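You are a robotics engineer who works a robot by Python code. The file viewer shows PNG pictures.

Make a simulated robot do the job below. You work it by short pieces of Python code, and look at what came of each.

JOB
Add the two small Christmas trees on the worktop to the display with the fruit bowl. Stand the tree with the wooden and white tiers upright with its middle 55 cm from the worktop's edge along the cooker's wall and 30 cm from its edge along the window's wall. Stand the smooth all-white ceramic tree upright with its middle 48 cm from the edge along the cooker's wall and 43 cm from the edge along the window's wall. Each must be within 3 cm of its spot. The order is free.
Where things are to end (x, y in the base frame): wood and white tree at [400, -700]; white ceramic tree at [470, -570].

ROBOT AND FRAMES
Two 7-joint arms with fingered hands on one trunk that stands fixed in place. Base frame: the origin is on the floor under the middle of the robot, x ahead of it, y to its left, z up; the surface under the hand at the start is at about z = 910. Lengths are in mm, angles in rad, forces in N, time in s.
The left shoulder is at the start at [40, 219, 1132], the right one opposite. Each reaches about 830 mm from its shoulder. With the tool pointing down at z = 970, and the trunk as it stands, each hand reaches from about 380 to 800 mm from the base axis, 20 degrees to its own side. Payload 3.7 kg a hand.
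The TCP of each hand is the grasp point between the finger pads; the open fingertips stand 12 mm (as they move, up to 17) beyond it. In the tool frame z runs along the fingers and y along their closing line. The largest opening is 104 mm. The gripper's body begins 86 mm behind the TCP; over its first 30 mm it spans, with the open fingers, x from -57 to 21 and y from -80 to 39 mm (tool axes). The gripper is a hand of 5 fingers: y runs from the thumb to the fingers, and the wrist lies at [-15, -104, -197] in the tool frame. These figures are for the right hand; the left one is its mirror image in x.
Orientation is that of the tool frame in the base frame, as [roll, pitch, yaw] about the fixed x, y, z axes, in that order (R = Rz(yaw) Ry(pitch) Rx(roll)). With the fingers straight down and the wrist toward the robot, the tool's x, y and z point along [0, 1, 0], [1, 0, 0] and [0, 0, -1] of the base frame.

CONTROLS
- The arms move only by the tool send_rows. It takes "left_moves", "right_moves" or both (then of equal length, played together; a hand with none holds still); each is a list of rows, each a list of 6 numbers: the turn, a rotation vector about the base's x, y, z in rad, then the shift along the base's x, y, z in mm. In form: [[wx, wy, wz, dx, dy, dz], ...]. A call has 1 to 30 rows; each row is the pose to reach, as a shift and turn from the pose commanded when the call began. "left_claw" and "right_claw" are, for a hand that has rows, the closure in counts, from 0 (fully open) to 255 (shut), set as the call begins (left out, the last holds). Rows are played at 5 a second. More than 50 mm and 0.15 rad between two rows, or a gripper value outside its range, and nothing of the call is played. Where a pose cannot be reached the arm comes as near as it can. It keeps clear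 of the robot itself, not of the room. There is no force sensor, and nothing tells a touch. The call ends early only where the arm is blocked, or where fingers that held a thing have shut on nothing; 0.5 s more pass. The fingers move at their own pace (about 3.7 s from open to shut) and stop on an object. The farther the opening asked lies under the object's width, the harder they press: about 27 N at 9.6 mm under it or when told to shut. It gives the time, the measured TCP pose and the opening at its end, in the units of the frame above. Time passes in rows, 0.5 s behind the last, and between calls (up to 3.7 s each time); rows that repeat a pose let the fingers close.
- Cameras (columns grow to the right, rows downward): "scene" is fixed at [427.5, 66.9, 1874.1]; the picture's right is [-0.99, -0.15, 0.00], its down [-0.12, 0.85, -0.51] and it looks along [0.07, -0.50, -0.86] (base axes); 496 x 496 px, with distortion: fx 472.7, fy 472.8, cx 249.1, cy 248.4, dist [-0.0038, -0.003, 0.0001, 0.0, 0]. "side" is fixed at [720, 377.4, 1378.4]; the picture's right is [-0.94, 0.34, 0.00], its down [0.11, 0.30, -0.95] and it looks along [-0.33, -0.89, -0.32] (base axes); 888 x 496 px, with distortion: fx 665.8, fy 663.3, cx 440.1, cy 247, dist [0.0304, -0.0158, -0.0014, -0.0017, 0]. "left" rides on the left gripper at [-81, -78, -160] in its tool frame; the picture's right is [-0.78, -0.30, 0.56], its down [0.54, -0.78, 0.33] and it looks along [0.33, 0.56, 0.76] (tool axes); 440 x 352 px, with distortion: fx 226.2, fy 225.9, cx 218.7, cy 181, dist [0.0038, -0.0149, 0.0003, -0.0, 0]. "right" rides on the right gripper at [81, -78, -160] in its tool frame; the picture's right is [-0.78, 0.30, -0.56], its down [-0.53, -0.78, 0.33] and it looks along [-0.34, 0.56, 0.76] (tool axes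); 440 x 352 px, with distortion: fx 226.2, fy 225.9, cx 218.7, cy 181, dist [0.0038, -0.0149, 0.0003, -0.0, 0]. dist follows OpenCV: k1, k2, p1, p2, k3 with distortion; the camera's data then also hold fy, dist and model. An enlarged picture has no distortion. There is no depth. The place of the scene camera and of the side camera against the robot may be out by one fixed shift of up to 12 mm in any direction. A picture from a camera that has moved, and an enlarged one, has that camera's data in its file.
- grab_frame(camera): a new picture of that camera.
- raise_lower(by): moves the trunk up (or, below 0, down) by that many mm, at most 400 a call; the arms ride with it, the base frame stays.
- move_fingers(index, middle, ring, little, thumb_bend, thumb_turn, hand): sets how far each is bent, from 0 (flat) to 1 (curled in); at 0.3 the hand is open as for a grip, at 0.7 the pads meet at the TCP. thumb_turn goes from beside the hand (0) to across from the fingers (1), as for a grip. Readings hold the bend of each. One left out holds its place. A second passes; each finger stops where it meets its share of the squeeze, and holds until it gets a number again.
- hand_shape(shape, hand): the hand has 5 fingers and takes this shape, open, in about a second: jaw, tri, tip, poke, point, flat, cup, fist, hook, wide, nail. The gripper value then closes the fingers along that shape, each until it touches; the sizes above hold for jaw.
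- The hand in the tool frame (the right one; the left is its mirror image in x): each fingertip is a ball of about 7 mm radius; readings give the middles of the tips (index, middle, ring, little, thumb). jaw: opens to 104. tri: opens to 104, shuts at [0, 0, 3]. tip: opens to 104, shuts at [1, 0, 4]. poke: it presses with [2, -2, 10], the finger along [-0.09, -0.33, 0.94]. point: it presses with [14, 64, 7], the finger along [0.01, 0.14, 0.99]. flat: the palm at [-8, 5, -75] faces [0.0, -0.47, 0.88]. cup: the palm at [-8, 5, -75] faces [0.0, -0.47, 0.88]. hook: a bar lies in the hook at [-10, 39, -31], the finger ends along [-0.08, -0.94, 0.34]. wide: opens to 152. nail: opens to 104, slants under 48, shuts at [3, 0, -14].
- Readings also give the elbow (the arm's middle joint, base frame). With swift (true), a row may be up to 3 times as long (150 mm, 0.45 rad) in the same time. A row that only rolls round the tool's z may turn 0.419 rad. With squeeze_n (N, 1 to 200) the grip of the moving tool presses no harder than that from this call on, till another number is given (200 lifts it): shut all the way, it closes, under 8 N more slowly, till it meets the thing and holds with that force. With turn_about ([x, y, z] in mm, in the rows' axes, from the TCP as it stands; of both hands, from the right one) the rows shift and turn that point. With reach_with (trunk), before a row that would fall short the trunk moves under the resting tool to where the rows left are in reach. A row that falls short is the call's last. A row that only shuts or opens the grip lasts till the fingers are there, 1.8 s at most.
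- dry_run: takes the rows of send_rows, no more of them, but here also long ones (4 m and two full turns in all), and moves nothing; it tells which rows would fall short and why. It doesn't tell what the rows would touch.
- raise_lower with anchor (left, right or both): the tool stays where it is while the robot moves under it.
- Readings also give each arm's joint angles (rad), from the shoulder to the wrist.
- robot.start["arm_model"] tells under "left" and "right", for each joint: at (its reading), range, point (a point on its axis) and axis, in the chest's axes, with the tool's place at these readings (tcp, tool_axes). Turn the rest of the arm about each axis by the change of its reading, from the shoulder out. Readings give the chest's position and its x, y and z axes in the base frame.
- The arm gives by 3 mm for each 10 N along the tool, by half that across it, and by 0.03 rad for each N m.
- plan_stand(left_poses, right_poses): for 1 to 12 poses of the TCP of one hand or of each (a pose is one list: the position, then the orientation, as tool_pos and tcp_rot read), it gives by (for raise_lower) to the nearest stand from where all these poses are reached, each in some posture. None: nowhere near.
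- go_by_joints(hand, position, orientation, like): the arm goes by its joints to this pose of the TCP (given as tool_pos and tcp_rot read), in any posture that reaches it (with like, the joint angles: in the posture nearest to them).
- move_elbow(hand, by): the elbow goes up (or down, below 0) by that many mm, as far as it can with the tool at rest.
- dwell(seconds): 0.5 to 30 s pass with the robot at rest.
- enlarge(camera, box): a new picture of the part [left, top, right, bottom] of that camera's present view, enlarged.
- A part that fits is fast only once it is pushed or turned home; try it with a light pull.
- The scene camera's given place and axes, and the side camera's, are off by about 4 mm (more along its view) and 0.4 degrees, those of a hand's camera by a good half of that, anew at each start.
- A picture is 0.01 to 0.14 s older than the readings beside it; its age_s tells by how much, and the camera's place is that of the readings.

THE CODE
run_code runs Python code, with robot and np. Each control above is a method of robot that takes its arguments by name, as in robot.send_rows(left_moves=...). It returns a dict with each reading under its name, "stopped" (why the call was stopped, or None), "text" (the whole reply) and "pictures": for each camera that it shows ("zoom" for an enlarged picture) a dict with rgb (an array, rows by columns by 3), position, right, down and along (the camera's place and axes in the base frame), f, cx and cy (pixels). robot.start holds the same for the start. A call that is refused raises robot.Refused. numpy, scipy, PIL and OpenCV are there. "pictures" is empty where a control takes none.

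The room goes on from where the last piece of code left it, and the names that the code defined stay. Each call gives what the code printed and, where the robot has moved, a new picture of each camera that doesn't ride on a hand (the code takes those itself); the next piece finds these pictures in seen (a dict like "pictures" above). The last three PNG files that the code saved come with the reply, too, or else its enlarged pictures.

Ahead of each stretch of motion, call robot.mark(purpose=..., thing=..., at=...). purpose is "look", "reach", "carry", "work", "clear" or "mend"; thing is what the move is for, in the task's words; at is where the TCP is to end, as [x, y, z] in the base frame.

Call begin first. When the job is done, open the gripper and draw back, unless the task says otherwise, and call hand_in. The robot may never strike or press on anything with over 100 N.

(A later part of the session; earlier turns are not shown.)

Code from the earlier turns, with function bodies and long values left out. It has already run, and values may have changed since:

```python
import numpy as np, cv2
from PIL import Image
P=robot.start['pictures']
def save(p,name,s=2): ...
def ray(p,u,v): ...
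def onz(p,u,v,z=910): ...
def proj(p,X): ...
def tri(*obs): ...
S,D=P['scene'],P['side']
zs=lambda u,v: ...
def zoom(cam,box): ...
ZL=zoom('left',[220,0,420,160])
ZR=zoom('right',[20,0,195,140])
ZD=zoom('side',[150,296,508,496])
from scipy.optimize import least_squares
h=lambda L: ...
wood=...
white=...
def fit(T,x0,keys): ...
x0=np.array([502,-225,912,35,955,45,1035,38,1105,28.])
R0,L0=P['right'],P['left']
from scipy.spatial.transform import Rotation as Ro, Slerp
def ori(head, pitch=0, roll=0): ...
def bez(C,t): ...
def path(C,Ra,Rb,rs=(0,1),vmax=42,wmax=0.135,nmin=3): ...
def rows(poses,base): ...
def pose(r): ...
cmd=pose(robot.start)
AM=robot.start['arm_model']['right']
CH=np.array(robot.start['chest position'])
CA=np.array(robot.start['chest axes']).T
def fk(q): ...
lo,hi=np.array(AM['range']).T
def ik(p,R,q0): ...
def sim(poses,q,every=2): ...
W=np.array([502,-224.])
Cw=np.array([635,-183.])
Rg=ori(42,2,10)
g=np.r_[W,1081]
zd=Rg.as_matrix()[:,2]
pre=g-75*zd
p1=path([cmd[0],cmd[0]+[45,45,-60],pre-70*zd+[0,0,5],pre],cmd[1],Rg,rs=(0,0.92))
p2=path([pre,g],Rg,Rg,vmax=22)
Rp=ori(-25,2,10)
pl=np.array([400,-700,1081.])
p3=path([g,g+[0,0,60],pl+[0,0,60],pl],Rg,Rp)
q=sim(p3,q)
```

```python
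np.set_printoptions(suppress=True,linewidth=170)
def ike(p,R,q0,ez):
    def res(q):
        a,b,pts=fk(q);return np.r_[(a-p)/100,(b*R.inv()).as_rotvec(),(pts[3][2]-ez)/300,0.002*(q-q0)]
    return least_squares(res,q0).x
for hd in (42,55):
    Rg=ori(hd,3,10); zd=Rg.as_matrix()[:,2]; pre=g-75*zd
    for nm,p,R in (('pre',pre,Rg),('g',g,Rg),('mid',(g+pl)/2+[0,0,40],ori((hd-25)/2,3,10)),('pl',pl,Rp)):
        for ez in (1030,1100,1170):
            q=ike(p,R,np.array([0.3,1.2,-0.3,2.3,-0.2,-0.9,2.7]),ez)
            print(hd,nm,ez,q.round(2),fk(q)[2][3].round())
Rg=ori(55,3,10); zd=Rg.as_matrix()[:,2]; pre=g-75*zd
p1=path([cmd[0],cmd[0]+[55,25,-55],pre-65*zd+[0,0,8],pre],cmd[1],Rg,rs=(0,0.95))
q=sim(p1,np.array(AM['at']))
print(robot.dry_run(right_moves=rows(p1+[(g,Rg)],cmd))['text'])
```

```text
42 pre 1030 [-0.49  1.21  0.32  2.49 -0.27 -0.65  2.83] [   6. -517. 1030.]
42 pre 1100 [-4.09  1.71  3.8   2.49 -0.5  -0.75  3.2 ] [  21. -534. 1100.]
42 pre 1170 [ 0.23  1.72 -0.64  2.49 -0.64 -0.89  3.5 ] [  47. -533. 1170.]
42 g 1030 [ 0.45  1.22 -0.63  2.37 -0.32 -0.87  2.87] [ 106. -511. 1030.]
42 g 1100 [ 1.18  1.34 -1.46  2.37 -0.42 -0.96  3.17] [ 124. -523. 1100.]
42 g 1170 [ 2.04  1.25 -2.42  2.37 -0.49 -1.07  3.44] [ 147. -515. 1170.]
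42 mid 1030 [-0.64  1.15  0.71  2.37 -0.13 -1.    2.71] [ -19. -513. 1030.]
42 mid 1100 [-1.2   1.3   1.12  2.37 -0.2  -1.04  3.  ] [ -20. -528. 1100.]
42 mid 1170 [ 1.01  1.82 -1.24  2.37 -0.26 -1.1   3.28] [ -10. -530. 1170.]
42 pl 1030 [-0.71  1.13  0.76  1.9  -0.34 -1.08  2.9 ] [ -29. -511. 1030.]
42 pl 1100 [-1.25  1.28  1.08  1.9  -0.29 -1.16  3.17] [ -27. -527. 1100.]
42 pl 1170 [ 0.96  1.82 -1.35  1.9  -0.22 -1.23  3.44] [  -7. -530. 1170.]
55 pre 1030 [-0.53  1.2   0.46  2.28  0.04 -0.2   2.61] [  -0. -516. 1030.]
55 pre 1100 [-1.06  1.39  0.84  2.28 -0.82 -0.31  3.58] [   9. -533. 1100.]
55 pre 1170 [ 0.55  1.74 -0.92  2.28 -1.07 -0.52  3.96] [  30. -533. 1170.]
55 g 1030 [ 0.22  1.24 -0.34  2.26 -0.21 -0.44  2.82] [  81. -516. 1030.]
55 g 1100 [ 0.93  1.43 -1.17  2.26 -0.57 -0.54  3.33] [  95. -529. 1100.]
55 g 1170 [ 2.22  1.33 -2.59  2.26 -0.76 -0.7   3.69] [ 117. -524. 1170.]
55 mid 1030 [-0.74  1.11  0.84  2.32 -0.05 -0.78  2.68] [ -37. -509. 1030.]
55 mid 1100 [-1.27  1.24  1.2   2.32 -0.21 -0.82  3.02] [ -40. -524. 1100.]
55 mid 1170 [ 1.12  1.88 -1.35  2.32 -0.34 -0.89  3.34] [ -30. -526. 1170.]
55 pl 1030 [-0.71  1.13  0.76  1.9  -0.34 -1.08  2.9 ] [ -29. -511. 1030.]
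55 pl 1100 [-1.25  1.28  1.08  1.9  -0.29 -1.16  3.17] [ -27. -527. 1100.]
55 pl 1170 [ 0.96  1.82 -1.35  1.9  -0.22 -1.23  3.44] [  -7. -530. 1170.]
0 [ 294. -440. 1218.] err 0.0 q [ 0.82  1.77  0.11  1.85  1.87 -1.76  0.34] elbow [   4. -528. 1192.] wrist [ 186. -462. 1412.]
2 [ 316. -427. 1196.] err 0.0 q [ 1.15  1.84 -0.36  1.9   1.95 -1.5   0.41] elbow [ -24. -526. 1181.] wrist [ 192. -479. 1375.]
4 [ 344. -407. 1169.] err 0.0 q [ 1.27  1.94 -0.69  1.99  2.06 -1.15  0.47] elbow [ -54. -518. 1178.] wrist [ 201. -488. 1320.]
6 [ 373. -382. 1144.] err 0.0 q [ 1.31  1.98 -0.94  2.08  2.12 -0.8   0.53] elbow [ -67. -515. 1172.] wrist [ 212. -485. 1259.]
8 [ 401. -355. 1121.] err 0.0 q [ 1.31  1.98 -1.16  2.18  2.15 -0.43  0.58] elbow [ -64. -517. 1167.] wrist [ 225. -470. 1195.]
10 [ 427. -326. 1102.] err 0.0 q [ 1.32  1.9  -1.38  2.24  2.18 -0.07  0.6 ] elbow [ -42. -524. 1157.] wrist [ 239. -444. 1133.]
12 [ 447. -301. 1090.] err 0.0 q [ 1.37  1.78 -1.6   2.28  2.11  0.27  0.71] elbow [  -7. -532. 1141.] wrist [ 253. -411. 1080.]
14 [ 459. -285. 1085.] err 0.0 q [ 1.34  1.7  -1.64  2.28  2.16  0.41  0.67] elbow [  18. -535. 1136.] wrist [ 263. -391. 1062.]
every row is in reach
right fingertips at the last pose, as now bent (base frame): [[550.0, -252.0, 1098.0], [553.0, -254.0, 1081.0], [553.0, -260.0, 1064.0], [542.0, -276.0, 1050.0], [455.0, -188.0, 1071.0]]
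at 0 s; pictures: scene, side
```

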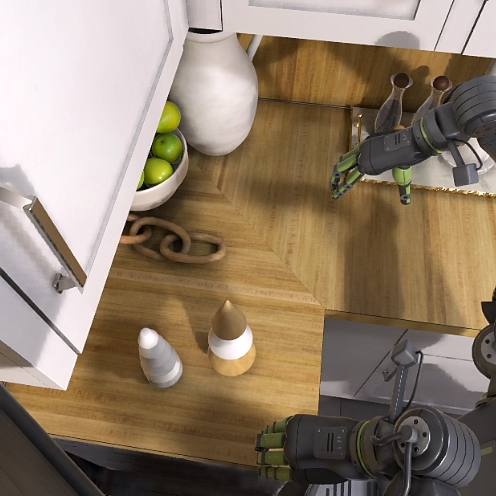

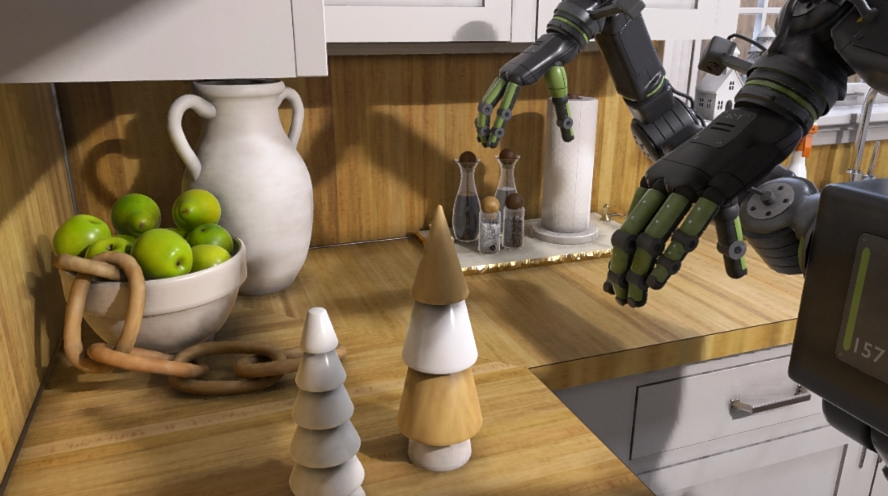

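```python
def plan(pt,rl,h1=55,h2=-20,h3=42,h4=-25):
    Rg=ori(h1,pt,rl); zd=Rg.as_matrix()[:,2]; g=np.r_[W,1081]; pre=g-75*zd
    p1=path([cmd[0],cmd[0]+[55,25,-50],pre-65*zd+[0,0,4],pre],cmd[1],Rg,rs=(0,0.95))
    p2=path([pre,g],Rg,Rg,vmax=22)
    Rp=ori(h2,pt,rl);pl=np.array([400,-700,1081.]);zp=Rp.as_matrix()[:,2]
    p3=path([g,g+[0,0,60],pl+[0,0,60],pl],Rg,Rp)
    Rg2=ori(h3,pt,rl);g2=np.r_[Cw,1051];z2=Rg2.as_matrix()[:,2];pre2=g2-70*z2
    p4=path([pl,pl-80*zp],Rp,Rp)
    p5=path([pl-80*zp,pl-130*zp+[0,130,0],pre2-120*z2,pre2],Rp,Rg2)
    p6=path([pre2,g2],Rg2,Rg2,vmax=22)
    Rp2=ori(h4,pt,rl);pl2=np.array([470,-570,1051.])
    p7=path([g2,g2+[0,0,70],pl2+[0,0,70],pl2],Rg2,Rp2)
    p8=path([pl2,pl2-110*Rp2.as_matrix()[:,2]],Rp2,Rp2)
    return [p1,p2,p3,p4,p5,p6,p7,p8]
for pt in (4,12):
    print('pitch',pt)
    PP=plan(pt,9);q=np.array(AM['at'])
    for s in PP: q=sim(s,q,7); print()
    keys=[]
    for s in PP: keys+= (s[3:-2:3] if len(s)>8 else [])+[s[-1]]
    print(len(keys),robot.dry_run(right_moves=rows(keys,cmd))['text'])
```

```text
pitch 4
0 [ 294. -440. 1218.] err 0.0 q [ 0.82  1.78  0.11  1.85  1.87 -1.76  0.34] elbow [   4. -528. 1192.] wrist [ 186. -462. 1413.]
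7 [ 387. -368. 1133.] err 0.0 q [ 1.3   1.98 -1.03  2.13  2.12 -0.64  0.59] elbow [ -66. -515. 1171.] wrist [ 219. -478. 1231.]
14 [ 459. -285. 1086.] err 0.0 q [ 1.17  1.71 -1.45  2.29  2.22  0.4   0.64] elbow [  18. -535. 1144.] wrist [ 262. -390. 1069.]

0 [ 463. -280. 1086.] err 0.0 q [ 1.16  1.68 -1.44  2.29  2.27  0.41  0.59] elbow [  25. -535. 1141.] wrist [ 266. -385. 1068.]
5 [ 502. -224. 1081.] err 0.0 q [ 1.19  1.44 -1.43  2.26  2.61  0.54  0.2 ] elbow [  97. -530. 1112.] wrist [ 305. -329. 1064.]

0 [ 502. -226. 1087.] err 0.0 q [ 1.21  1.44 -1.44  2.29  2.69  0.61  0.13] elbow [  98. -530. 1113.] wrist [ 301. -322. 1069.]
7 [ 450. -468. 1126.] err 0.0 q [ 0.89  1.95 -1.15  2.3   2.79  0.82  0.32] elbow [ -33. -520. 1201.] wrist [ 230. -429. 1109.]
14 [ 400. -699. 1086.] err 0.2 q [ 1.32  1.89 -1.62  1.9   2.86  1.    0.22] elbow [ -39. -525. 1152.] wrist [ 241. -543. 1065.]
15 [ 400. -700. 1081.] err 0.2 q [ 1.92  1.92 -2.04  1.9   2.86  1.01 -0.02] elbow [ -44. -522. 1093.] wrist [ 247. -538. 1061.]

0 [ 391. -697. 1082.] err 0.2 q [ 1.96  1.96 -2.05  1.93  2.86  1.   -0.06] elbow [ -54. -518. 1085.] wrist [ 238. -534. 1062.]
4 [ 325. -673. 1087.] err 0.0 q [ 1.56  2.14 -1.79  2.15  2.85  1.03  0.09] elbow [-114. -496. 1129.] wrist [ 173. -510. 1069.]

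0 [ 322. -660. 1087.] err 0.0 q [ 1.56  2.17 -1.8   2.19  2.84  1.01  0.09] elbow [-123. -491. 1130.] wrist [ 164. -502. 1070.]
7 [ 406. -422. 1075.] err 1.6 q [ 1.56  1.9  -1.95  2.51  2.64  1.09  0.12] elbow [ -46. -524. 1126.] wrist [ 192. -368. 1054.]
14 [ 575. -237. 1057.] err 0.0 q [ 1.57  1.18 -1.91  2.1   2.69  0.93  0.23] elbow [ 178. -504. 1126.] wrist [ 358. -288. 1039.]
15 [ 583. -230. 1056.] err 0.0 q [ 1.57  1.15 -1.9   2.06  2.68  0.89  0.25] elbow [ 185. -500. 1126.] wrist [ 368. -288. 1039.]

0 [ 588. -226. 1055.] err 0.0 q [ 1.57  1.13 -1.9   2.05  2.69  0.89  0.25] elbow [ 191. -497. 1126.] wrist [ 373. -284. 1038.]
5 [ 635. -183. 1051.] err 0.0 q [ 1.56  0.92 -1.88  1.87  2.74  0.92  0.25] elbow [ 245. -460. 1123.] wrist [ 420. -241. 1034.]

0 [ 634. -185. 1059.] err 0.0 q [ 1.57  0.91 -1.88  1.9   2.8   0.99  0.21] elbow [ 248. -458. 1127.] wrist [ 417. -233. 1041.]
7 [ 534. -420. 1102.] err 0.0 q [ 0.28  1.01 -0.17  2.19  2.86  1.26 -0.6 ] elbow [ 106. -484.  972.] wrist [ 329. -331. 1085.]
13 [ 470. -570. 1051.] err 0.0 q [ 0.02  0.97  0.05  2.03  2.62  1.44 -0.47] elbow [  63. -480.  954.] wrist [ 332. -395. 1034.]

0 [ 458. -564. 1052.] err 0.0 q [-0.03  0.97  0.08  2.08  2.62  1.46 -0.48] elbow [  53. -481.  954.] wrist [ 320. -389. 1035.]
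4 [ 371. -524. 1059.] err 0.0 q [-0.39  0.89  0.33  2.43  2.57  1.57 -0.54] elbow [ -17. -469.  945.] wrist [ 233. -348. 1041.]

23 right hand would fall short: row 14, 15 (row 14: joint 4 at its end (1 is at the shoulder); short by 40.0 mm and 0.07 rad; another posture of the arm reaches the last pose; with reach_with the robot looks for a place from which the rows are in reach)
right fingertips at the last pose, as now bent (base frame): [[350.0, -575.0, 1074.0], [348.0, -579.0, 1058.0], [343.0, -579.0, 1041.0], [324.0, -571.0, 1027.0], [396.0, -470.0, 1050.0]]
pitch 12
0 [ 294. -440. 1218.] err 0.0 q [ 0.81  1.78  0.11  1.85  1.87 -1.76  0.34] elbow [   4. -528. 1193.] wrist [ 186. -462. 1413.]
7 [ 397. -359. 1136.] err 0.0 q [ 1.24  1.95 -0.95  2.15  2.01 -0.63  0.73] elbow [ -55. -518. 1177.] wrist [ 227. -464. 1238.]
13 [ 460. -284. 1097.] err 0.0 q [ 0.34  1.88 -0.62  2.31  2.34  0.41  0.65] elbow [  26. -524. 1217.] wrist [ 263. -390. 1107.]

0 [ 464. -279. 1095.] err 0.0 q [ 0.28  1.86 -0.56  2.31  2.4   0.42  0.6 ] elbow [  33. -525. 1214.] wrist [ 267. -384. 1106.]
5 [ 502. -224. 1081.] err 0.0 q [-0.52  1.97  0.18  2.28  2.56  0.66  0.52] elbow [ 120. -508. 1233.] wrist [ 305. -330. 1092.]

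0 [ 502. -226. 1087.] err 0.0 q [-0.5   2.01  0.17  2.31  2.63  0.72  0.5 ] elbow [ 122. -504. 1243.] wrist [ 300. -322. 1097.]
7 [ 450. -468. 1126.] err 0.0 q [ 0.27  2.25 -0.74  2.31  2.79  0.83  0.67] elbow [   3. -473. 1318.] wrist [ 230. -429. 1137.]
14 [ 400. -699. 1086.] err 1.8 q [-0.07  2.26 -0.9   1.89  2.86  0.98  1.03] elbow [  65. -473. 1320.] wrist [ 225. -559. 1089.]
15 [ 400. -700. 1081.] err 2.1 q [ 1.35  1.89 -1.65  1.89  2.86  0.99  0.14] elbow [ -41. -525. 1149.] wrist [ 239. -545. 1064.]

0 [ 391. -697. 1083.] err 2.1 q [ 0.95  1.94 -1.38  1.92  2.86  0.99  0.32] elbow [ -38. -520. 1192.] wrist [ 227. -545. 1068.]
4 [ 326. -673. 1098.] err 1.1 q [-0.17  2.51 -1.1   2.14  2.86  1.12  1.31] elbow [  90. -419. 1373.] wrist [ 163. -520. 1108.]

0 [ 323. -661. 1098.] err 0.7 q [-0.17  2.54 -1.1   2.19  2.86  1.15  1.31] elbow [  90. -413. 1378.] wrist [ 159. -508. 1109.]
7 [ 408. -421. 1095.] err 5.8 q [ 0.08  2.31 -0.76  2.51  2.7   1.16  0.78] elbow [  37. -461. 1337.] wrist [ 193. -383. 1101.]
14 [ 576. -236. 1068.] err 0.0 q [-0.71  2.57  0.12  2.13  2.82  1.09  0.92] elbow [ 229. -389. 1321.] wrist [ 359. -288. 1078.]
15 [ 584. -229. 1066.] err 0.0 q [-0.74  2.57  0.14  2.09  2.79  1.05  0.93] elbow [ 234. -388. 1317.] wrist [ 369. -287. 1076.]

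0 [ 589. -225. 1064.] err 0.0 q [-0.76  2.57  0.17  2.08  2.8   1.05  0.91] elbow [ 238. -388. 1313.] wrist [ 373. -283. 1075.]
5 [ 635. -183. 1051.] err 0.5 q [-1.    2.52  0.48  1.89  2.86  0.98  0.7 ] elbow [ 269. -396. 1260.] wrist [ 421. -247. 1058.]

0 [ 634. -185. 1059.] err 1.1 q [-1.09  2.41  0.65  1.9   2.86  0.98  0.54] elbow [ 262. -422. 1231.] wrist [ 419. -244. 1058.]
7 [ 534. -420. 1102.] err 3.4 q [-1.15  1.74  0.89  2.18  2.86  1.32  0.06] elbow [ 106. -528. 1148.] wrist [ 324. -347. 1071.]
13 [ 470. -570. 1051.] err 0.0 q [ 0.18  0.57  0.3   2.06  2.6   1.3  -1.06] elbow [ 105. -393.  875.] wrist [ 332. -394. 1062.]

0 [ 458. -564. 1054.] err 0.0 q [ 0.15  0.56  0.31  2.11  2.61  1.32 -1.08] elbow [  98. -392.  873.] wrist [ 320. -389. 1064.]
4 [ 372. -525. 1074.] err 0.0 q [-0.04  0.52  0.44  2.47  2.67  1.49 -1.18] elbow [  47. -383.  861.] wrist [ 234. -349. 1084.]

22 right hand would fall short: row 13, 14, 15 (row 13: joint 4 at its end (1 is at the shoulder); short by 68.0 mm and 0.14 rad; another posture of the arm reaches the last pose; with reach_with the robot looks for a place from which the rows are in reach)
right fingertips at the last pose, as now bent (base frame): [[354.0, -577.0, 1089.0], [350.0, -579.0, 1072.0], [342.0, -579.0, 1057.0], [322.0, -570.0, 1046.0], [397.0, -471.0, 1065.0]]
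at 0 s; pictures: scene, side
```

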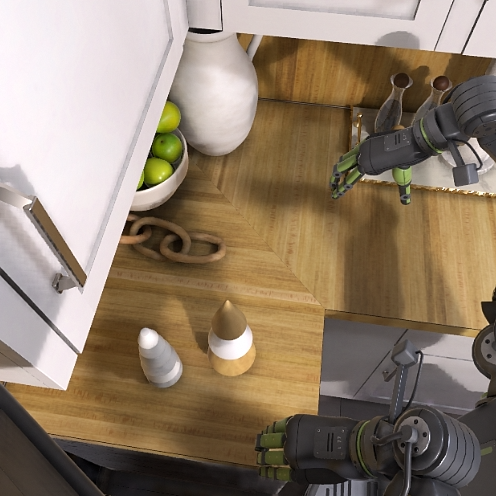

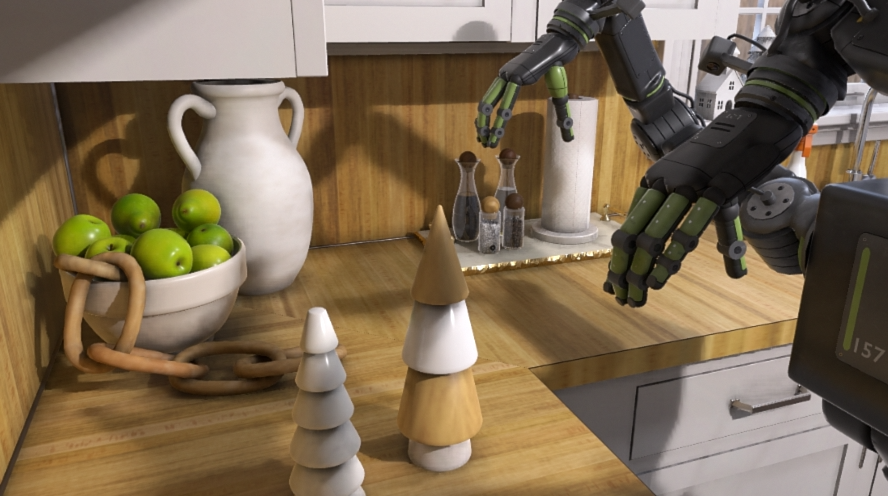

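```python
SH=fk(np.array(AM['at']))[2][1]
def swiv(pts):
    u=pts[5]-SH;u/=np.linalg.norm(u);o=np.cross(u,[0,0,1]);o/=np.linalg.norm(o);up=np.cross(o,u);e=pts[3]-SH
    return np.arctan2(e@up,e@o)
def iks(p,R,q0,sw):
    def res(q):
        a,b,pts=fk(q);return np.r_[(a-p)/100,(b*R.inv()).as_rotvec(),swiv(pts)-sw,0.001*(q-q0)]
    return least_squares(res,q0,method='lm').x
K=[('g',[502,-224,1081],55),('lift',[502,-240,1110],52),('mid',[465,-460,1112],22),('pl',[400,-700,1081],-12),('ret',[322,-683,1081],-12),('tr',[430,-460,1065],25),('g2',[635,-183,1051],45),('l2',[610,-220,1085],40),('m2',[520,-400,1090],15),('pl2',[470,-570,1051],-18),('ret2',[370,-535,1051],-18)]
for pt,rl in ((0,10),(-3,10)):
    print(pt,rl)
    for n,p,hd in K:
        o=[]
        for sw in (-0.4,-0.15,0.1,0.35,0.6):
            q=iks(np.array(p,float),ori(hd,pt,rl),np.array([1.2,1.6,-1.4,2.2,2.7,0.9,0.1]),sw)
            o.append('z%4.0f q5 %.2f'%(fk(q)[2][3][2],q[4]))
        print('%5s'%n,'q4 %.2f q6 %.2f'%(q[3],q[5]),' | '.join(o),fk(q)[2][5].round())
zoom('scene',[336,330,496,490]);zoom('side',[470,0,888,300]);
```

```text
0 10
    g q4 2.24 q6 0.94 z 984 q5 3.06 | z1045 q5 2.65 | z1109 q5 2.41 | z1171 q5 2.30 | z1227 q5 2.26 [ 307. -328. 1048.]
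 lift q4 2.28 q6 0.91 z 998 q5 3.18 | z1061 q5 2.83 | z1126 q5 2.57 | z1190 q5 2.43 | z1248 q5 2.36 [ 302. -334. 1077.]
  mid q4 2.22 q6 0.94 z1001 q5 3.11 | z1063 q5 2.84 | z1127 q5 2.64 | z1190 q5 2.52 | z1248 q5 2.46 [ 245. -441. 1079.]
   pl q4 1.85 q6 1.01 z 999 q5 2.82 | z1053 q5 2.73 | z1109 q5 2.68 | z1164 q5 2.67 | z1213 q5 2.68 [ 228. -561. 1048.]
  ret q4 2.04 q6 1.01 z 991 q5 2.88 | z1049 q5 2.71 | z1109 q5 2.61 | z1168 q5 2.55 | z1221 q5 2.54 [ 150. -544. 1048.]
   tr q4 2.23 q6 0.94 z 977 q5 2.99 | z1037 q5 2.54 | z1099 q5 2.31 | z1160 q5 2.22 | z1215 q5 2.19 [ 209. -453. 1032.]
   g2 q4 1.83 q6 1.05 z 984 q5 2.70 | z1037 q5 2.62 | z1092 q5 2.58 | z1145 q5 2.58 | z1194 q5 2.61 [ 425. -252. 1018.]
   l2 q4 1.98 q6 1.10 z 995 q5 2.83 | z1052 q5 2.75 | z1111 q5 2.71 | z1169 q5 2.70 | z1222 q5 2.71 [ 395. -270. 1052.]
   m2 q4 2.22 q6 1.32 z 989 q5 2.80 | z1051 q5 2.76 | z1114 q5 2.75 | z1176 q5 2.75 | z1233 q5 2.78 [ 304. -354. 1057.]
  pl2 q4 2.03 q6 1.60 z 977 q5 2.60 | z1033 q5 2.67 | z1092 q5 2.77 | z1149 q5 2.87 | z1201 q5 2.99 [ 313. -414. 1018.]
 ret2 q4 2.39 q6 1.77 z 966 q5 2.53 | z1026 q5 2.57 | z1088 q5 2.63 | z1148 q5 2.71 | z1203 q5 2.82 [ 213. -379. 1018.]
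-3 10
    g q4 2.23 q6 0.99 z 980 q5 2.88 | z1040 q5 2.50 | z1103 q5 2.32 | z1164 q5 2.24 | z1219 q5 2.22 [ 308. -326. 1038.]
 lift q4 2.27 q6 0.97 z 993 q5 3.03 | z1055 q5 2.68 | z1120 q5 2.47 | z1183 q5 2.36 | z1241 q5 2.31 [ 303. -332. 1067.]
  mid q4 2.21 q6 1.00 z 996 q5 2.97 | z1057 q5 2.72 | z1121 q5 2.55 | z1184 q5 2.45 | z1241 q5 2.42 [ 246. -440. 1069.]
   pl q4 1.83 q6 1.06 z 994 q5 2.71 | z1047 q5 2.63 | z1103 q5 2.60 | z1157 q5 2.61 | z1206 q5 2.64 [ 230. -561. 1038.]
  ret q4 2.02 q6 1.06 z 987 q5 2.75 | z1044 q5 2.60 | z1103 q5 2.52 | z1161 q5 2.49 | z1214 q5 2.50 [ 152. -544. 1038.]
   tr q4 2.21 q6 1.00 z 973 q5 2.79 | z1032 q5 2.39 | z1093 q5 2.22 | z1153 q5 2.16 | z1207 q5 2.15 [ 211. -452. 1022.]
   g2 q4 1.81 q6 1.10 z 980 q5 2.58 | z1032 q5 2.52 | z1086 q5 2.50 | z1139 q5 2.52 | z1187 q5 2.57 [ 426. -250. 1008.]
   l2 q4 1.97 q6 1.14 z 991 q5 2.73 | z1047 q5 2.66 | z1106 q5 2.63 | z1163 q5 2.63 | z1215 q5 2.66 [ 396. -269. 1042.]
   m2 q4 2.21 q6 1.36 z 985 q5 2.71 | z1045 q5 2.67 | z1108 q5 2.67 | z1169 q5 2.69 | z1225 q5 2.73 [ 306. -354. 1047.]
  pl2 q4 2.01 q6 1.63 z 973 q5 2.53 | z1028 q5 2.61 | z1086 q5 2.70 | z1142 q5 2.82 | z1193 q5 2.95 [ 315. -414. 1008.]
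 ret2 q4 2.36 q6 1.81 z 963 q5 2.45 | z1021 q5 2.49 | z1081 q5 2.56 | z1140 q5 2.65 | z1194 q5 2.77 [ 215. -379. 1008.]
at 0 s; pictures: 016_zoom.png, 017_zoom.png
```

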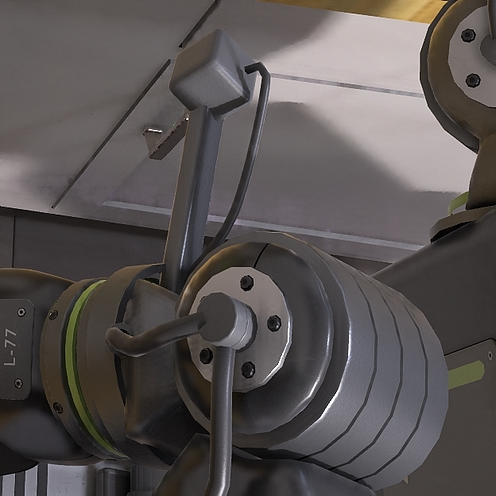

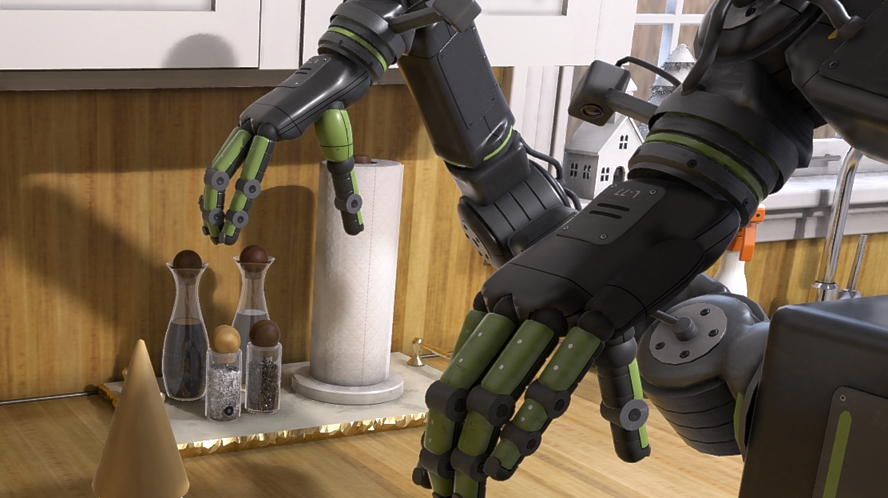

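```python
Rg=ori(55,0,10); zd=Rg.as_matrix()[:,2]; g=np.r_[W,1080]; pre=g-75*zd
p1=path([cmd[0],cmd[0]+[55,25,-55],pre-65*zd+[0,0,8],pre],cmd[1],Rg,rs=(0,0.97))
keys=p1[1::2]+[p1[-1]]+[(np.array(p,float),ori(hd,0,10)) for n,p,hd in K]
t=robot.dry_run(right_moves=rows(keys,cmd))['text'];print(t)
def go(poses,**kw):
    global cmd,last
    last=robot.send_rows(right_moves=rows(poses,cmd),**kw)
    cmd=poses[-1] if not last['stopped'] else pose(last)
    print(last['text']); print('aim',poses[-1][0].round(1),'rot err',(pose(last)[1]*poses[-1][1].inv()).as_rotvec().round(3))
    return last
if t.startswith('every row'):
    robot.mark(purpose='reach',thing='wood and white tree',at=[float(v) for v in g])
    go(p1)
    H=robot.grab_frame(camera='right')['pictures']['right']
    def overlay(p,c,prof,name,s=2):
        im=cv2.resize(np.asarray(p['rgb']).astype(np.uint8),None,fx=s,fy=s,interpolation=cv2.INTER_CUBIC)
        a=np.linspace(0,2*np.pi,48)
        for zz,r in prof:
            for u,v in proj(p,np.c_[c[0]+r*np.cos(a),c[1]+r*np.sin(a),a*0+zz+(c[2] if len(c)>2 else 0)]):
                if abs(u)<5000 and abs(v)<5000: cv2.circle(im,(int(round((u+.5)*s-.5)),int(round((v+.5)*s-.5))),1,(255,0,0),-1)
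        Image.fromarray(im).save(name)
    PW=[(912,36),(954,47.5),(1035,41),(1105,30),(1205,1)]
    PC=[(913,38),(946,37),(984,35),(1022,30),(1058,24.3),(1093,18.5),(1127,8)]
    overlay(H,W,PW,'a.png')
```

```text
every row is in reach
right fingertips at the last pose, as now bent (base frame): [[355.0, -588.0, 1068.0], [355.0, -592.0, 1051.0], [350.0, -594.0, 1034.0], [332.0, -589.0, 1019.0], [389.0, -479.0, 1041.0]]
time_s: 4.1
left_tool_pos: [359.3, -38.4, 1171.6]
left_tcp_rot: [-3.139, -0.002, 1.57]
left_finger_gap: 103.5
left_shape: jaw
left_bend: [0.3, 0.3, 0.3, 0.3, 0.3, 0.97]
left_fingertips: [[-6.7, 58.3, 3.3], [10.9, 59.7, 4.4], [27.6, 59.5, 0.0], [42.7, 56.7, -19.6], [-0.7, -59.6, 1.9]]
left_joint angles: [2.145, 0.195, -1.297, 1.85, 1.574, -1.84, 1.646]
left_elbow: [301.7, 262.7, 1309.8]
right_tool_pos: [459.8, -283.5, 1079.4]
right_tcp_rot: [1.591, -1.398, 2.506]
right_finger_gap: 103.9
right_shape: jaw
right_bend: [0.3, 0.3, 0.3, 0.3, 0.3, 0.97]
right_fingertips: [[5.3, 58.8, 2.8], [-11.8, 59.4, 4.7], [-27.4, 59.1, -0.4], [-43.2, 57.1, -18.7], [-0.1, -58.8, 1.5]]
right_joint angles: [1.784, 1.696, -2.101, 2.288, 2.114, 0.443, 0.67]
right_elbow: [21.4, -534.9, 1118.0]
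right joints allow a turn about the tool's z of: [0.349, -5.934]
trunk travel left (down, up): [-369.0, 102.0]
chest position: [1.2, -2.8, 1132.5]
chest axes: [[1.0, 0.0, -0.0008], [0.0, 1.0, 0.0019], [0.0008, -0.0019, 1.0]]
aim [ 459.  -285.4 1080. ] rot err [-0.002  0.003 -0.005]
at 4 s; pictures: scene, side, a.png
```

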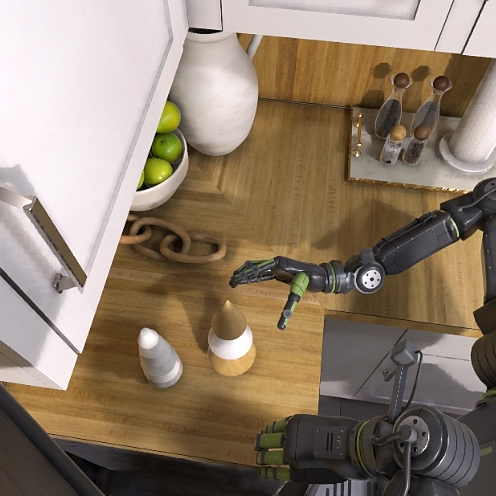

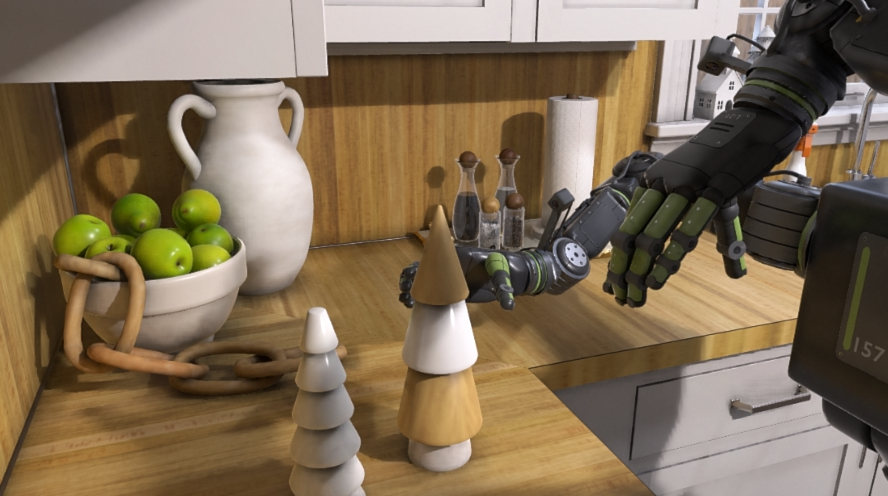

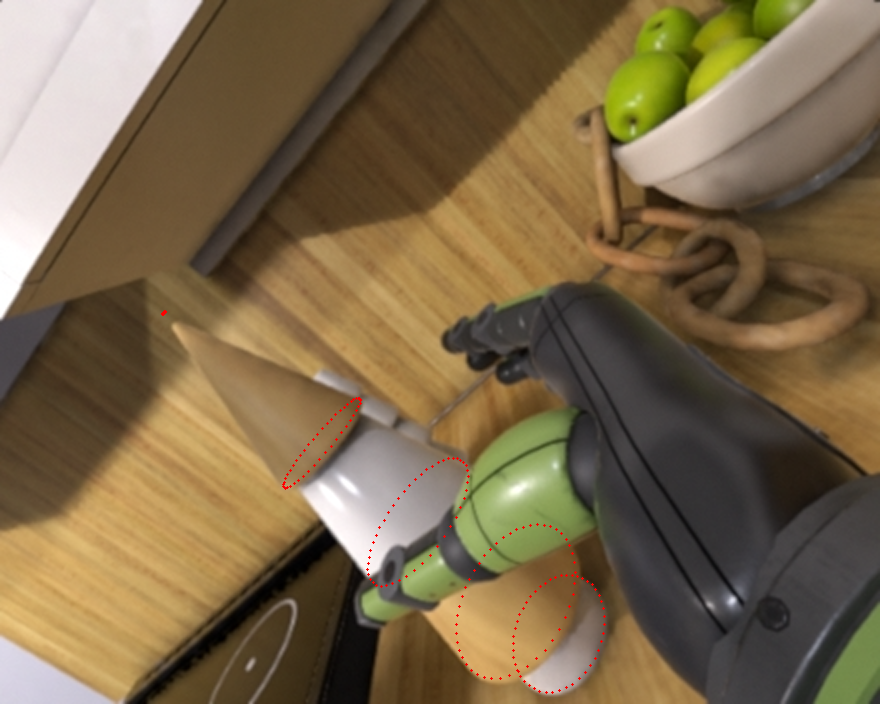

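```python
g=np.array([502.5,-225,1074.])
robot.mark(purpose='reach',thing='wood and white tree',at=[float(v) for v in g])
go(path([cmd[0],g],Rg,Rg,vmax=24))
r=go([cmd],right_claw=255,squeeze_n=20)
H=robot.grab_frame(camera='right')['pictures']['right']
PW=[(911,36),(951,47.5),(1031,41),(1101,30),(1200,1)]
overlay(H,W,PW,'a.png')
Zs=zoom('side',[240,190,640,496]);overlay(Zs,[499,-224,4],PW,'b.png',1)
Hl=robot.grab_frame(camera='left')['pictures']['left'];overlay(Hl,W,PW,'c.png')
```

```text
time_s: 5.9
left_tool_pos: [360.0, -38.3, 1171.3]
left_tcp_rot: [-3.139, -0.002, 1.57]
left_finger_gap: 103.5
left_shape: jaw
left_bend: [0.3, 0.3, 0.3, 0.3, 0.3, 0.97]
left_fingertips: [[-6.7, 58.3, 3.3], [10.9, 59.7, 4.4], [27.6, 59.5, 0.0], [42.7, 56.7, -19.6], [-0.7, -59.6, 1.9]]
left_joint angles: [2.145, 0.194, -1.297, 1.85, 1.574, -1.84, 1.646]
left_elbow: [303.4, 264.0, 1310.6]
right_tool_pos: [502.7, -223.3, 1074.6]
right_tcp_rot: [1.591, -1.397, 2.506]
right_finger_gap: 103.9
right_shape: jaw
right_bend: [0.3, 0.3, 0.3, 0.3, 0.3, 0.97]
right_fingertips: [[5.3, 58.8, 2.8], [-11.8, 59.4, 4.7], [-27.4, 59.1, -0.4], [-43.2, 57.1, -18.7], [-0.1, -58.8, 1.5]]
right_joint angles: [1.73, 1.393, -2.091, 2.255, 2.356, 0.688, 0.485]
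right_elbow: [116.5, -528.7, 1134.5]
right joints allow a turn about the tool's z of: [0.349, -5.585]
trunk travel left (down, up): [-369.0, 102.0]
chest position: [1.7, -2.6, 1132.5]
chest axes: [[1.0, 0.0, -0.0012], [0.0, 1.0, 0.0018], [0.0012, -0.0018, 1.0]]
aim [ 502.5 -225.  1074. ] rot err [-0.002  0.003 -0.005]
time_s: 8.9
left_tool_pos: [359.9, -37.8, 1171.3]
left_tcp_rot: [-3.139, -0.002, 1.57]
left_finger_gap: 103.5
left_shape: jaw
left_bend: [0.3, 0.3, 0.3, 0.3, 0.3, 0.97]
left_fingertips: [[-6.7, 58.3, 3.3], [10.9, 59.7, 4.4], [27.6, 59.5, 0.0], [42.7, 56.7, -19.6], [-0.7, -59.6, 1.9]]
left_joint angles: [2.145, 0.194, -1.297, 1.85, 1.574, -1.84, 1.646]
left_elbow: [301.7, 262.8, 1309.4]
right_tool_pos: [502.7, -223.7, 1074.6]
right_tcp_rot: [1.583, -1.395, 2.52]
right_finger_gap: 52.8
right_shape: jaw
right_bend: [0.49, 0.48, 0.48, 0.49, 0.51, 0.99]
right_fingertips: [[5.7, 33.9, 3.6], [-11.5, 36.3, 4.9], [-27.2, 35.9, 0.1], [-41.7, 37.5, -12.6], [0.7, -35.7, 3.7]]
right_joint angles: [1.726, 1.396, -2.089, 2.25, 2.34, 0.682, 0.499]
right_elbow: [112.5, -527.9, 1132.1]
right joints allow a turn about the tool's z of: [0.349, -5.585]
trunk travel left (down, up): [-369.0, 102.0]
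chest position: [1.0, -2.1, 1132.2]
chest axes: [[1.0, 0.0001, -0.001], [-0.0001, 1.0, 0.0013], [0.001, -0.0013, 1.0]]
aim [ 502.5 -225.  1074. ] rot err [-0.002  0.     0.001]
at 9 s; pictures: scene, side, a.png, b.png, c.png
```

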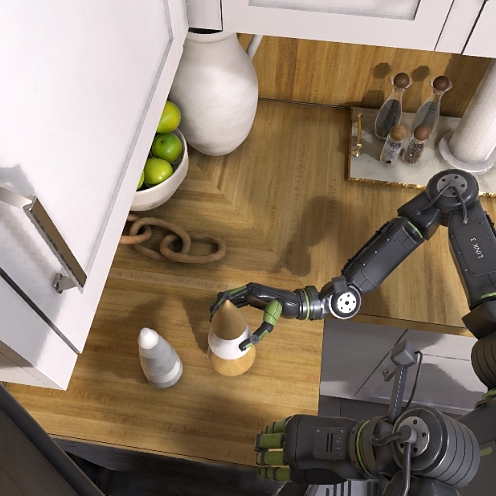

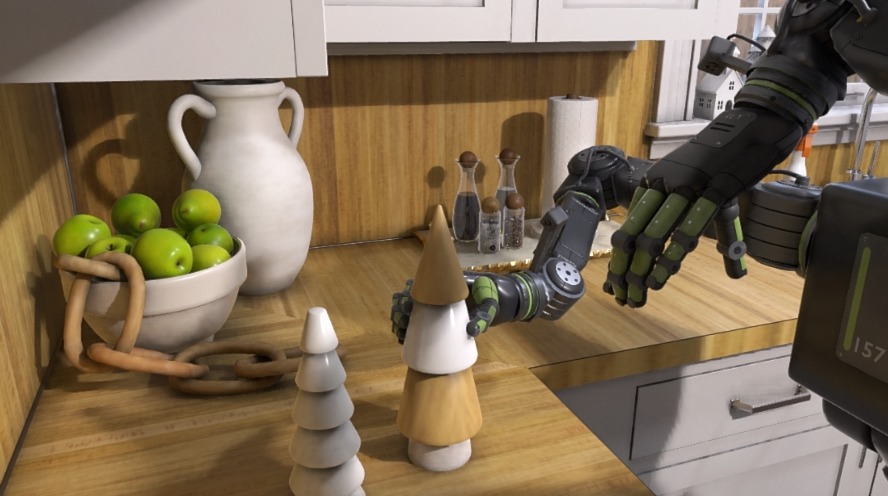

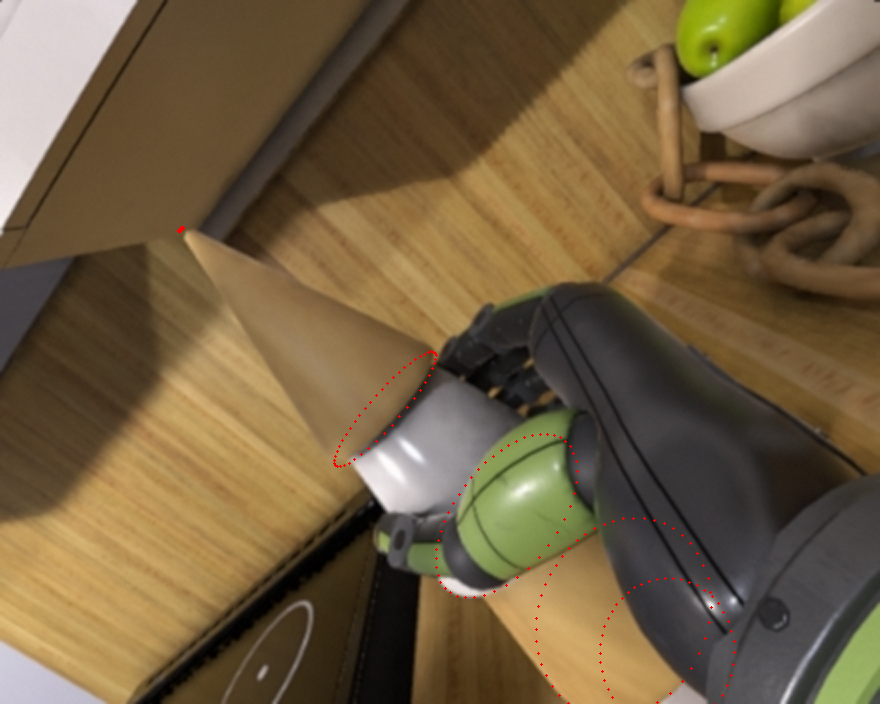

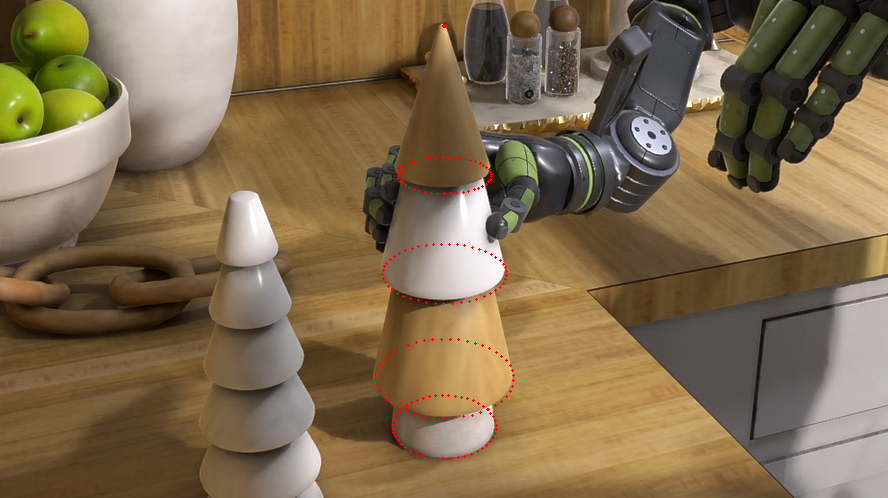

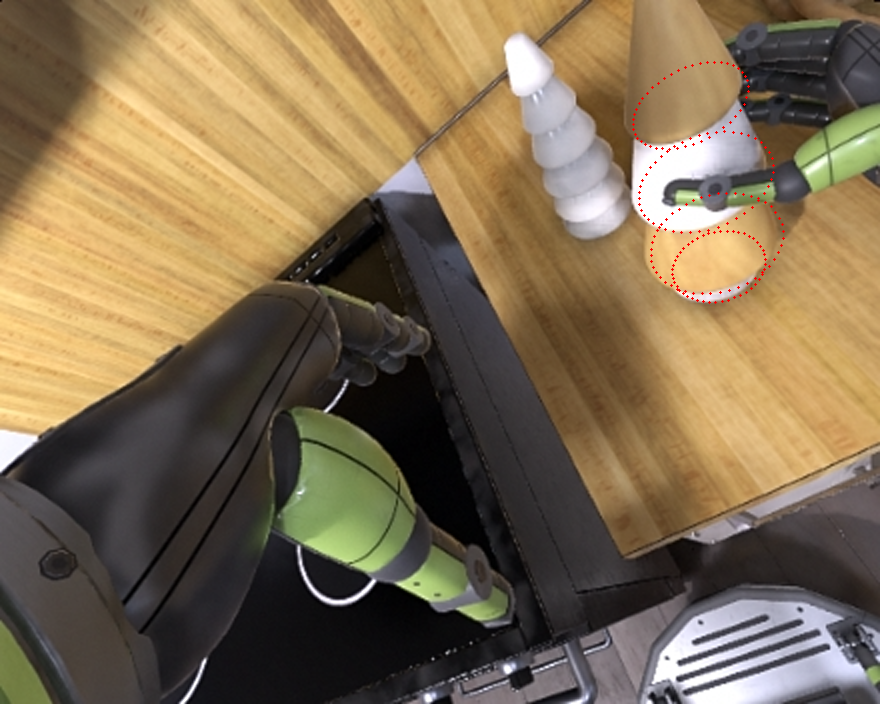

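```python
Za=zoom('scene',[190,270,300,380]);Zb=zoom('left',[300,0,440,130]);Zc=zoom('right',[160,140,310,300])
```

```text
at 9 s; pictures: 028_zoom.png, 029_zoom.png, 030_zoom.png
```

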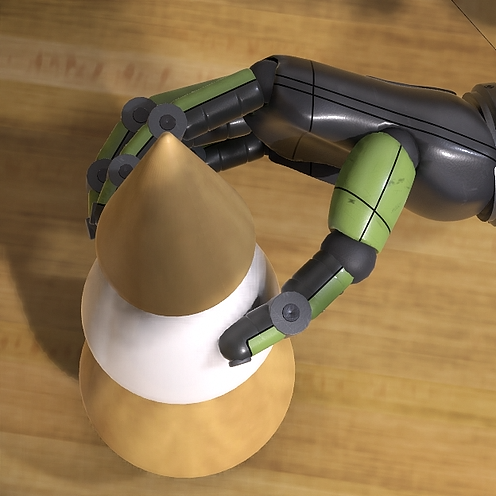

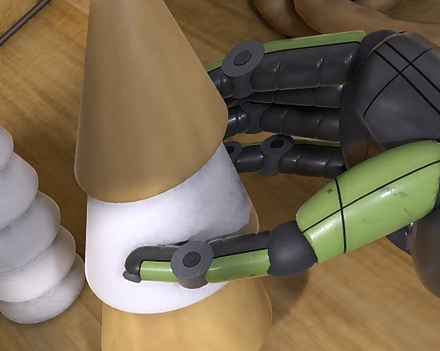

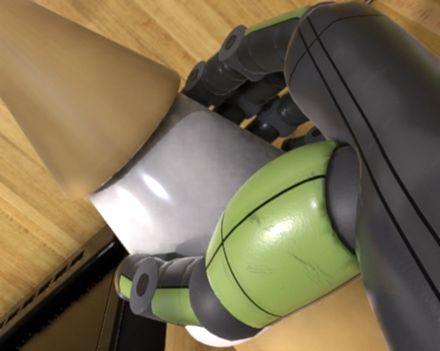

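```python
G0=pose(last);H0=H
robot.mark(purpose='carry',thing='wood and white tree',at=[400,-700,1074])
go(path([g,g+[0,0,20],g+[-1,-12,30]],Rg,Rg,vmax=20))
H=robot.grab_frame(camera='right')['pictures']['right']
d=pose(last)[0]-G0[0]
overlay(H,np.r_[W,0]+d,PW,'a.png')
Zs=zoom('side',[240,150,640,496]);overlay(Zs,np.array([499,-224,4])+d,PW,'b.png',1)
```

```text
time_s: 10.2
left_tool_pos: [360.4, -38.2, 1171.2]
left_tcp_rot: [-3.139, -0.002, 1.57]
left_finger_gap: 103.5
left_shape: jaw
left_bend: [0.3, 0.3, 0.3, 0.3, 0.3, 0.97]
left_fingertips: [[-6.7, 58.3, 3.3], [10.9, 59.7, 4.4], [27.6, 59.5, 0.0], [42.7, 56.7, -19.6], [-0.7, -59.6, 1.9]]
left_joint angles: [2.145, 0.195, -1.297, 1.852, 1.574, -1.84, 1.646]
left_elbow: [301.8, 263.9, 1307.5]
right_tool_pos: [501.8, -238.1, 1104.0]
right_tcp_rot: [1.61, -1.399, 2.49]
right_finger_gap: 47.1
right_shape: jaw
right_bend: [0.52, 0.5, 0.49, 0.5, 0.55, 1.0]
right_fingertips: [[5.4, 30.8, 5.1], [-10.8, 33.2, 4.2], [-27.3, 36.0, 0.3], [-43.9, 35.0, -12.0], [-1.1, -33.0, 3.0]]
right_joint angles: [1.799, 1.463, -2.042, 2.265, 2.47, 0.574, 0.415]
right_elbow: [93.7, -533.6, 1136.8]
right joints allow a turn about the tool's z of: [0.175, -5.76]
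trunk travel left (down, up): [-369.0, 102.0]
chest position: [1.6, -2.2, 1132.3]
chest axes: [[1.0, 0.0, -0.0018], [0.0, 1.0, 0.002], [0.0018, -0.002, 1.0]]
aim [ 501.5 -237.  1104. ] rot err [-0.004  0.006 -0.002]
at 10 s; pictures: scene, side, a.png, b.png
```

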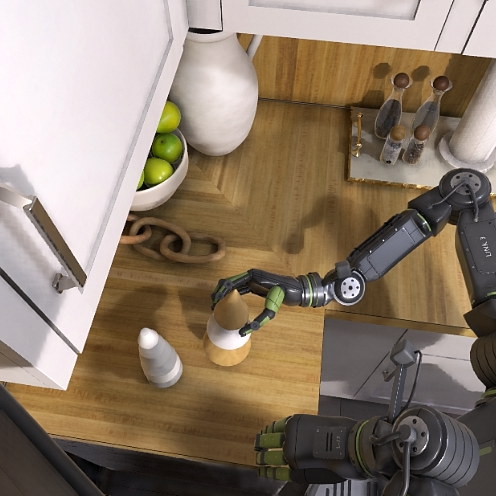

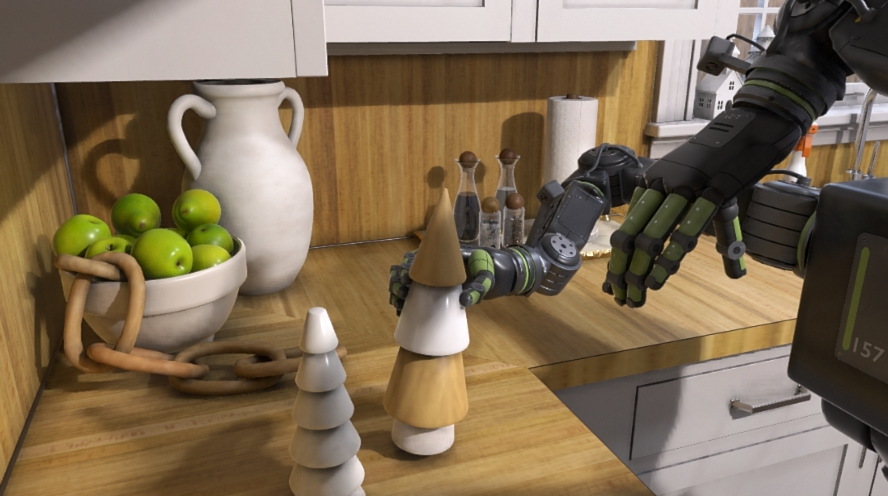

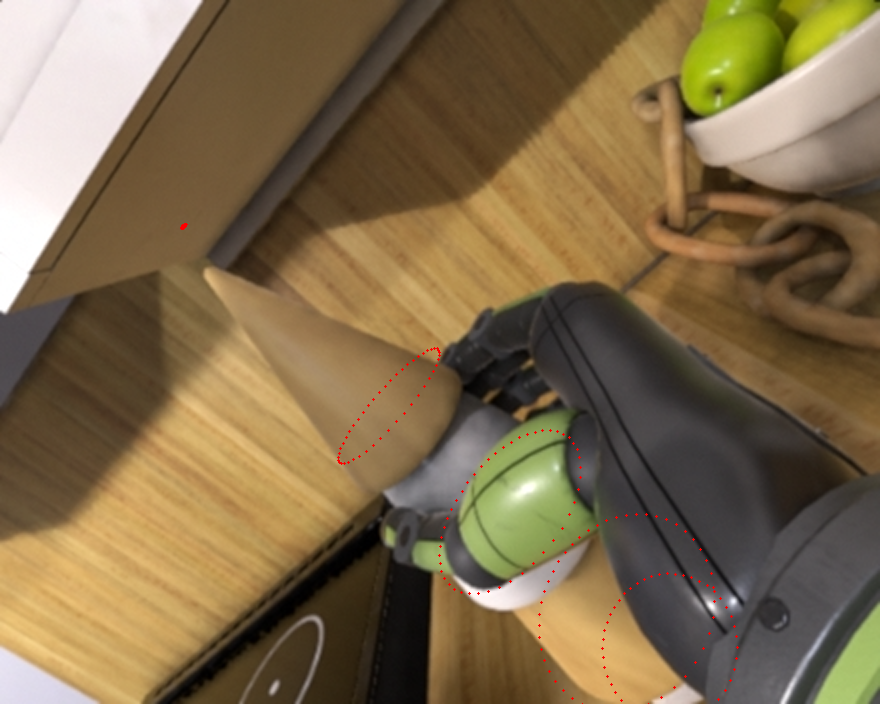

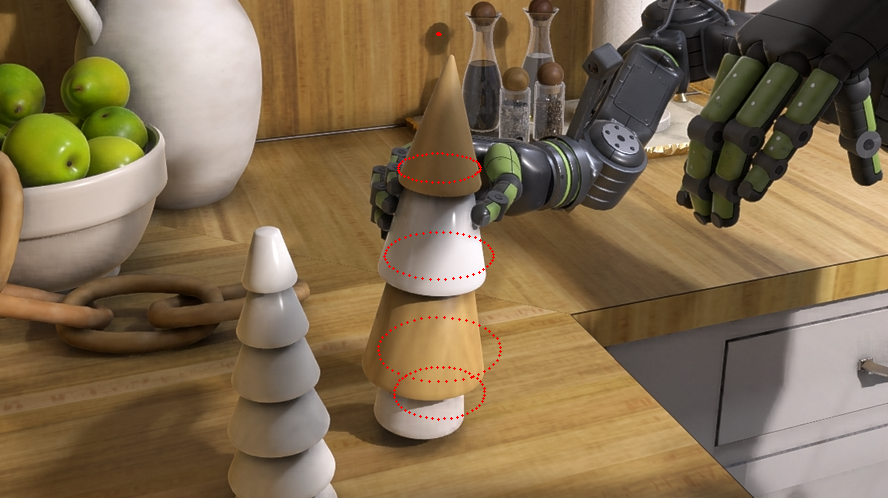

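```python
H1=H;Zs1=Zs
rr=robot.grab_frame(camera='right');H=rr['pictures']['right'];print(rr['text'])
Zs=zoom('side',[240,150,640,496]);overlay(Zs,np.array([499,-224,4])+d,PW,'b.png',1)
Za=zoom('scene',[190,270,300,380]);save(Za,'a.png',1)
Zb=zoom('left',[280,0,440,160]);save(Zb,'c.png',2)
```

```text
taken
at 10 s; pictures: b.png, a.png, c.png
```

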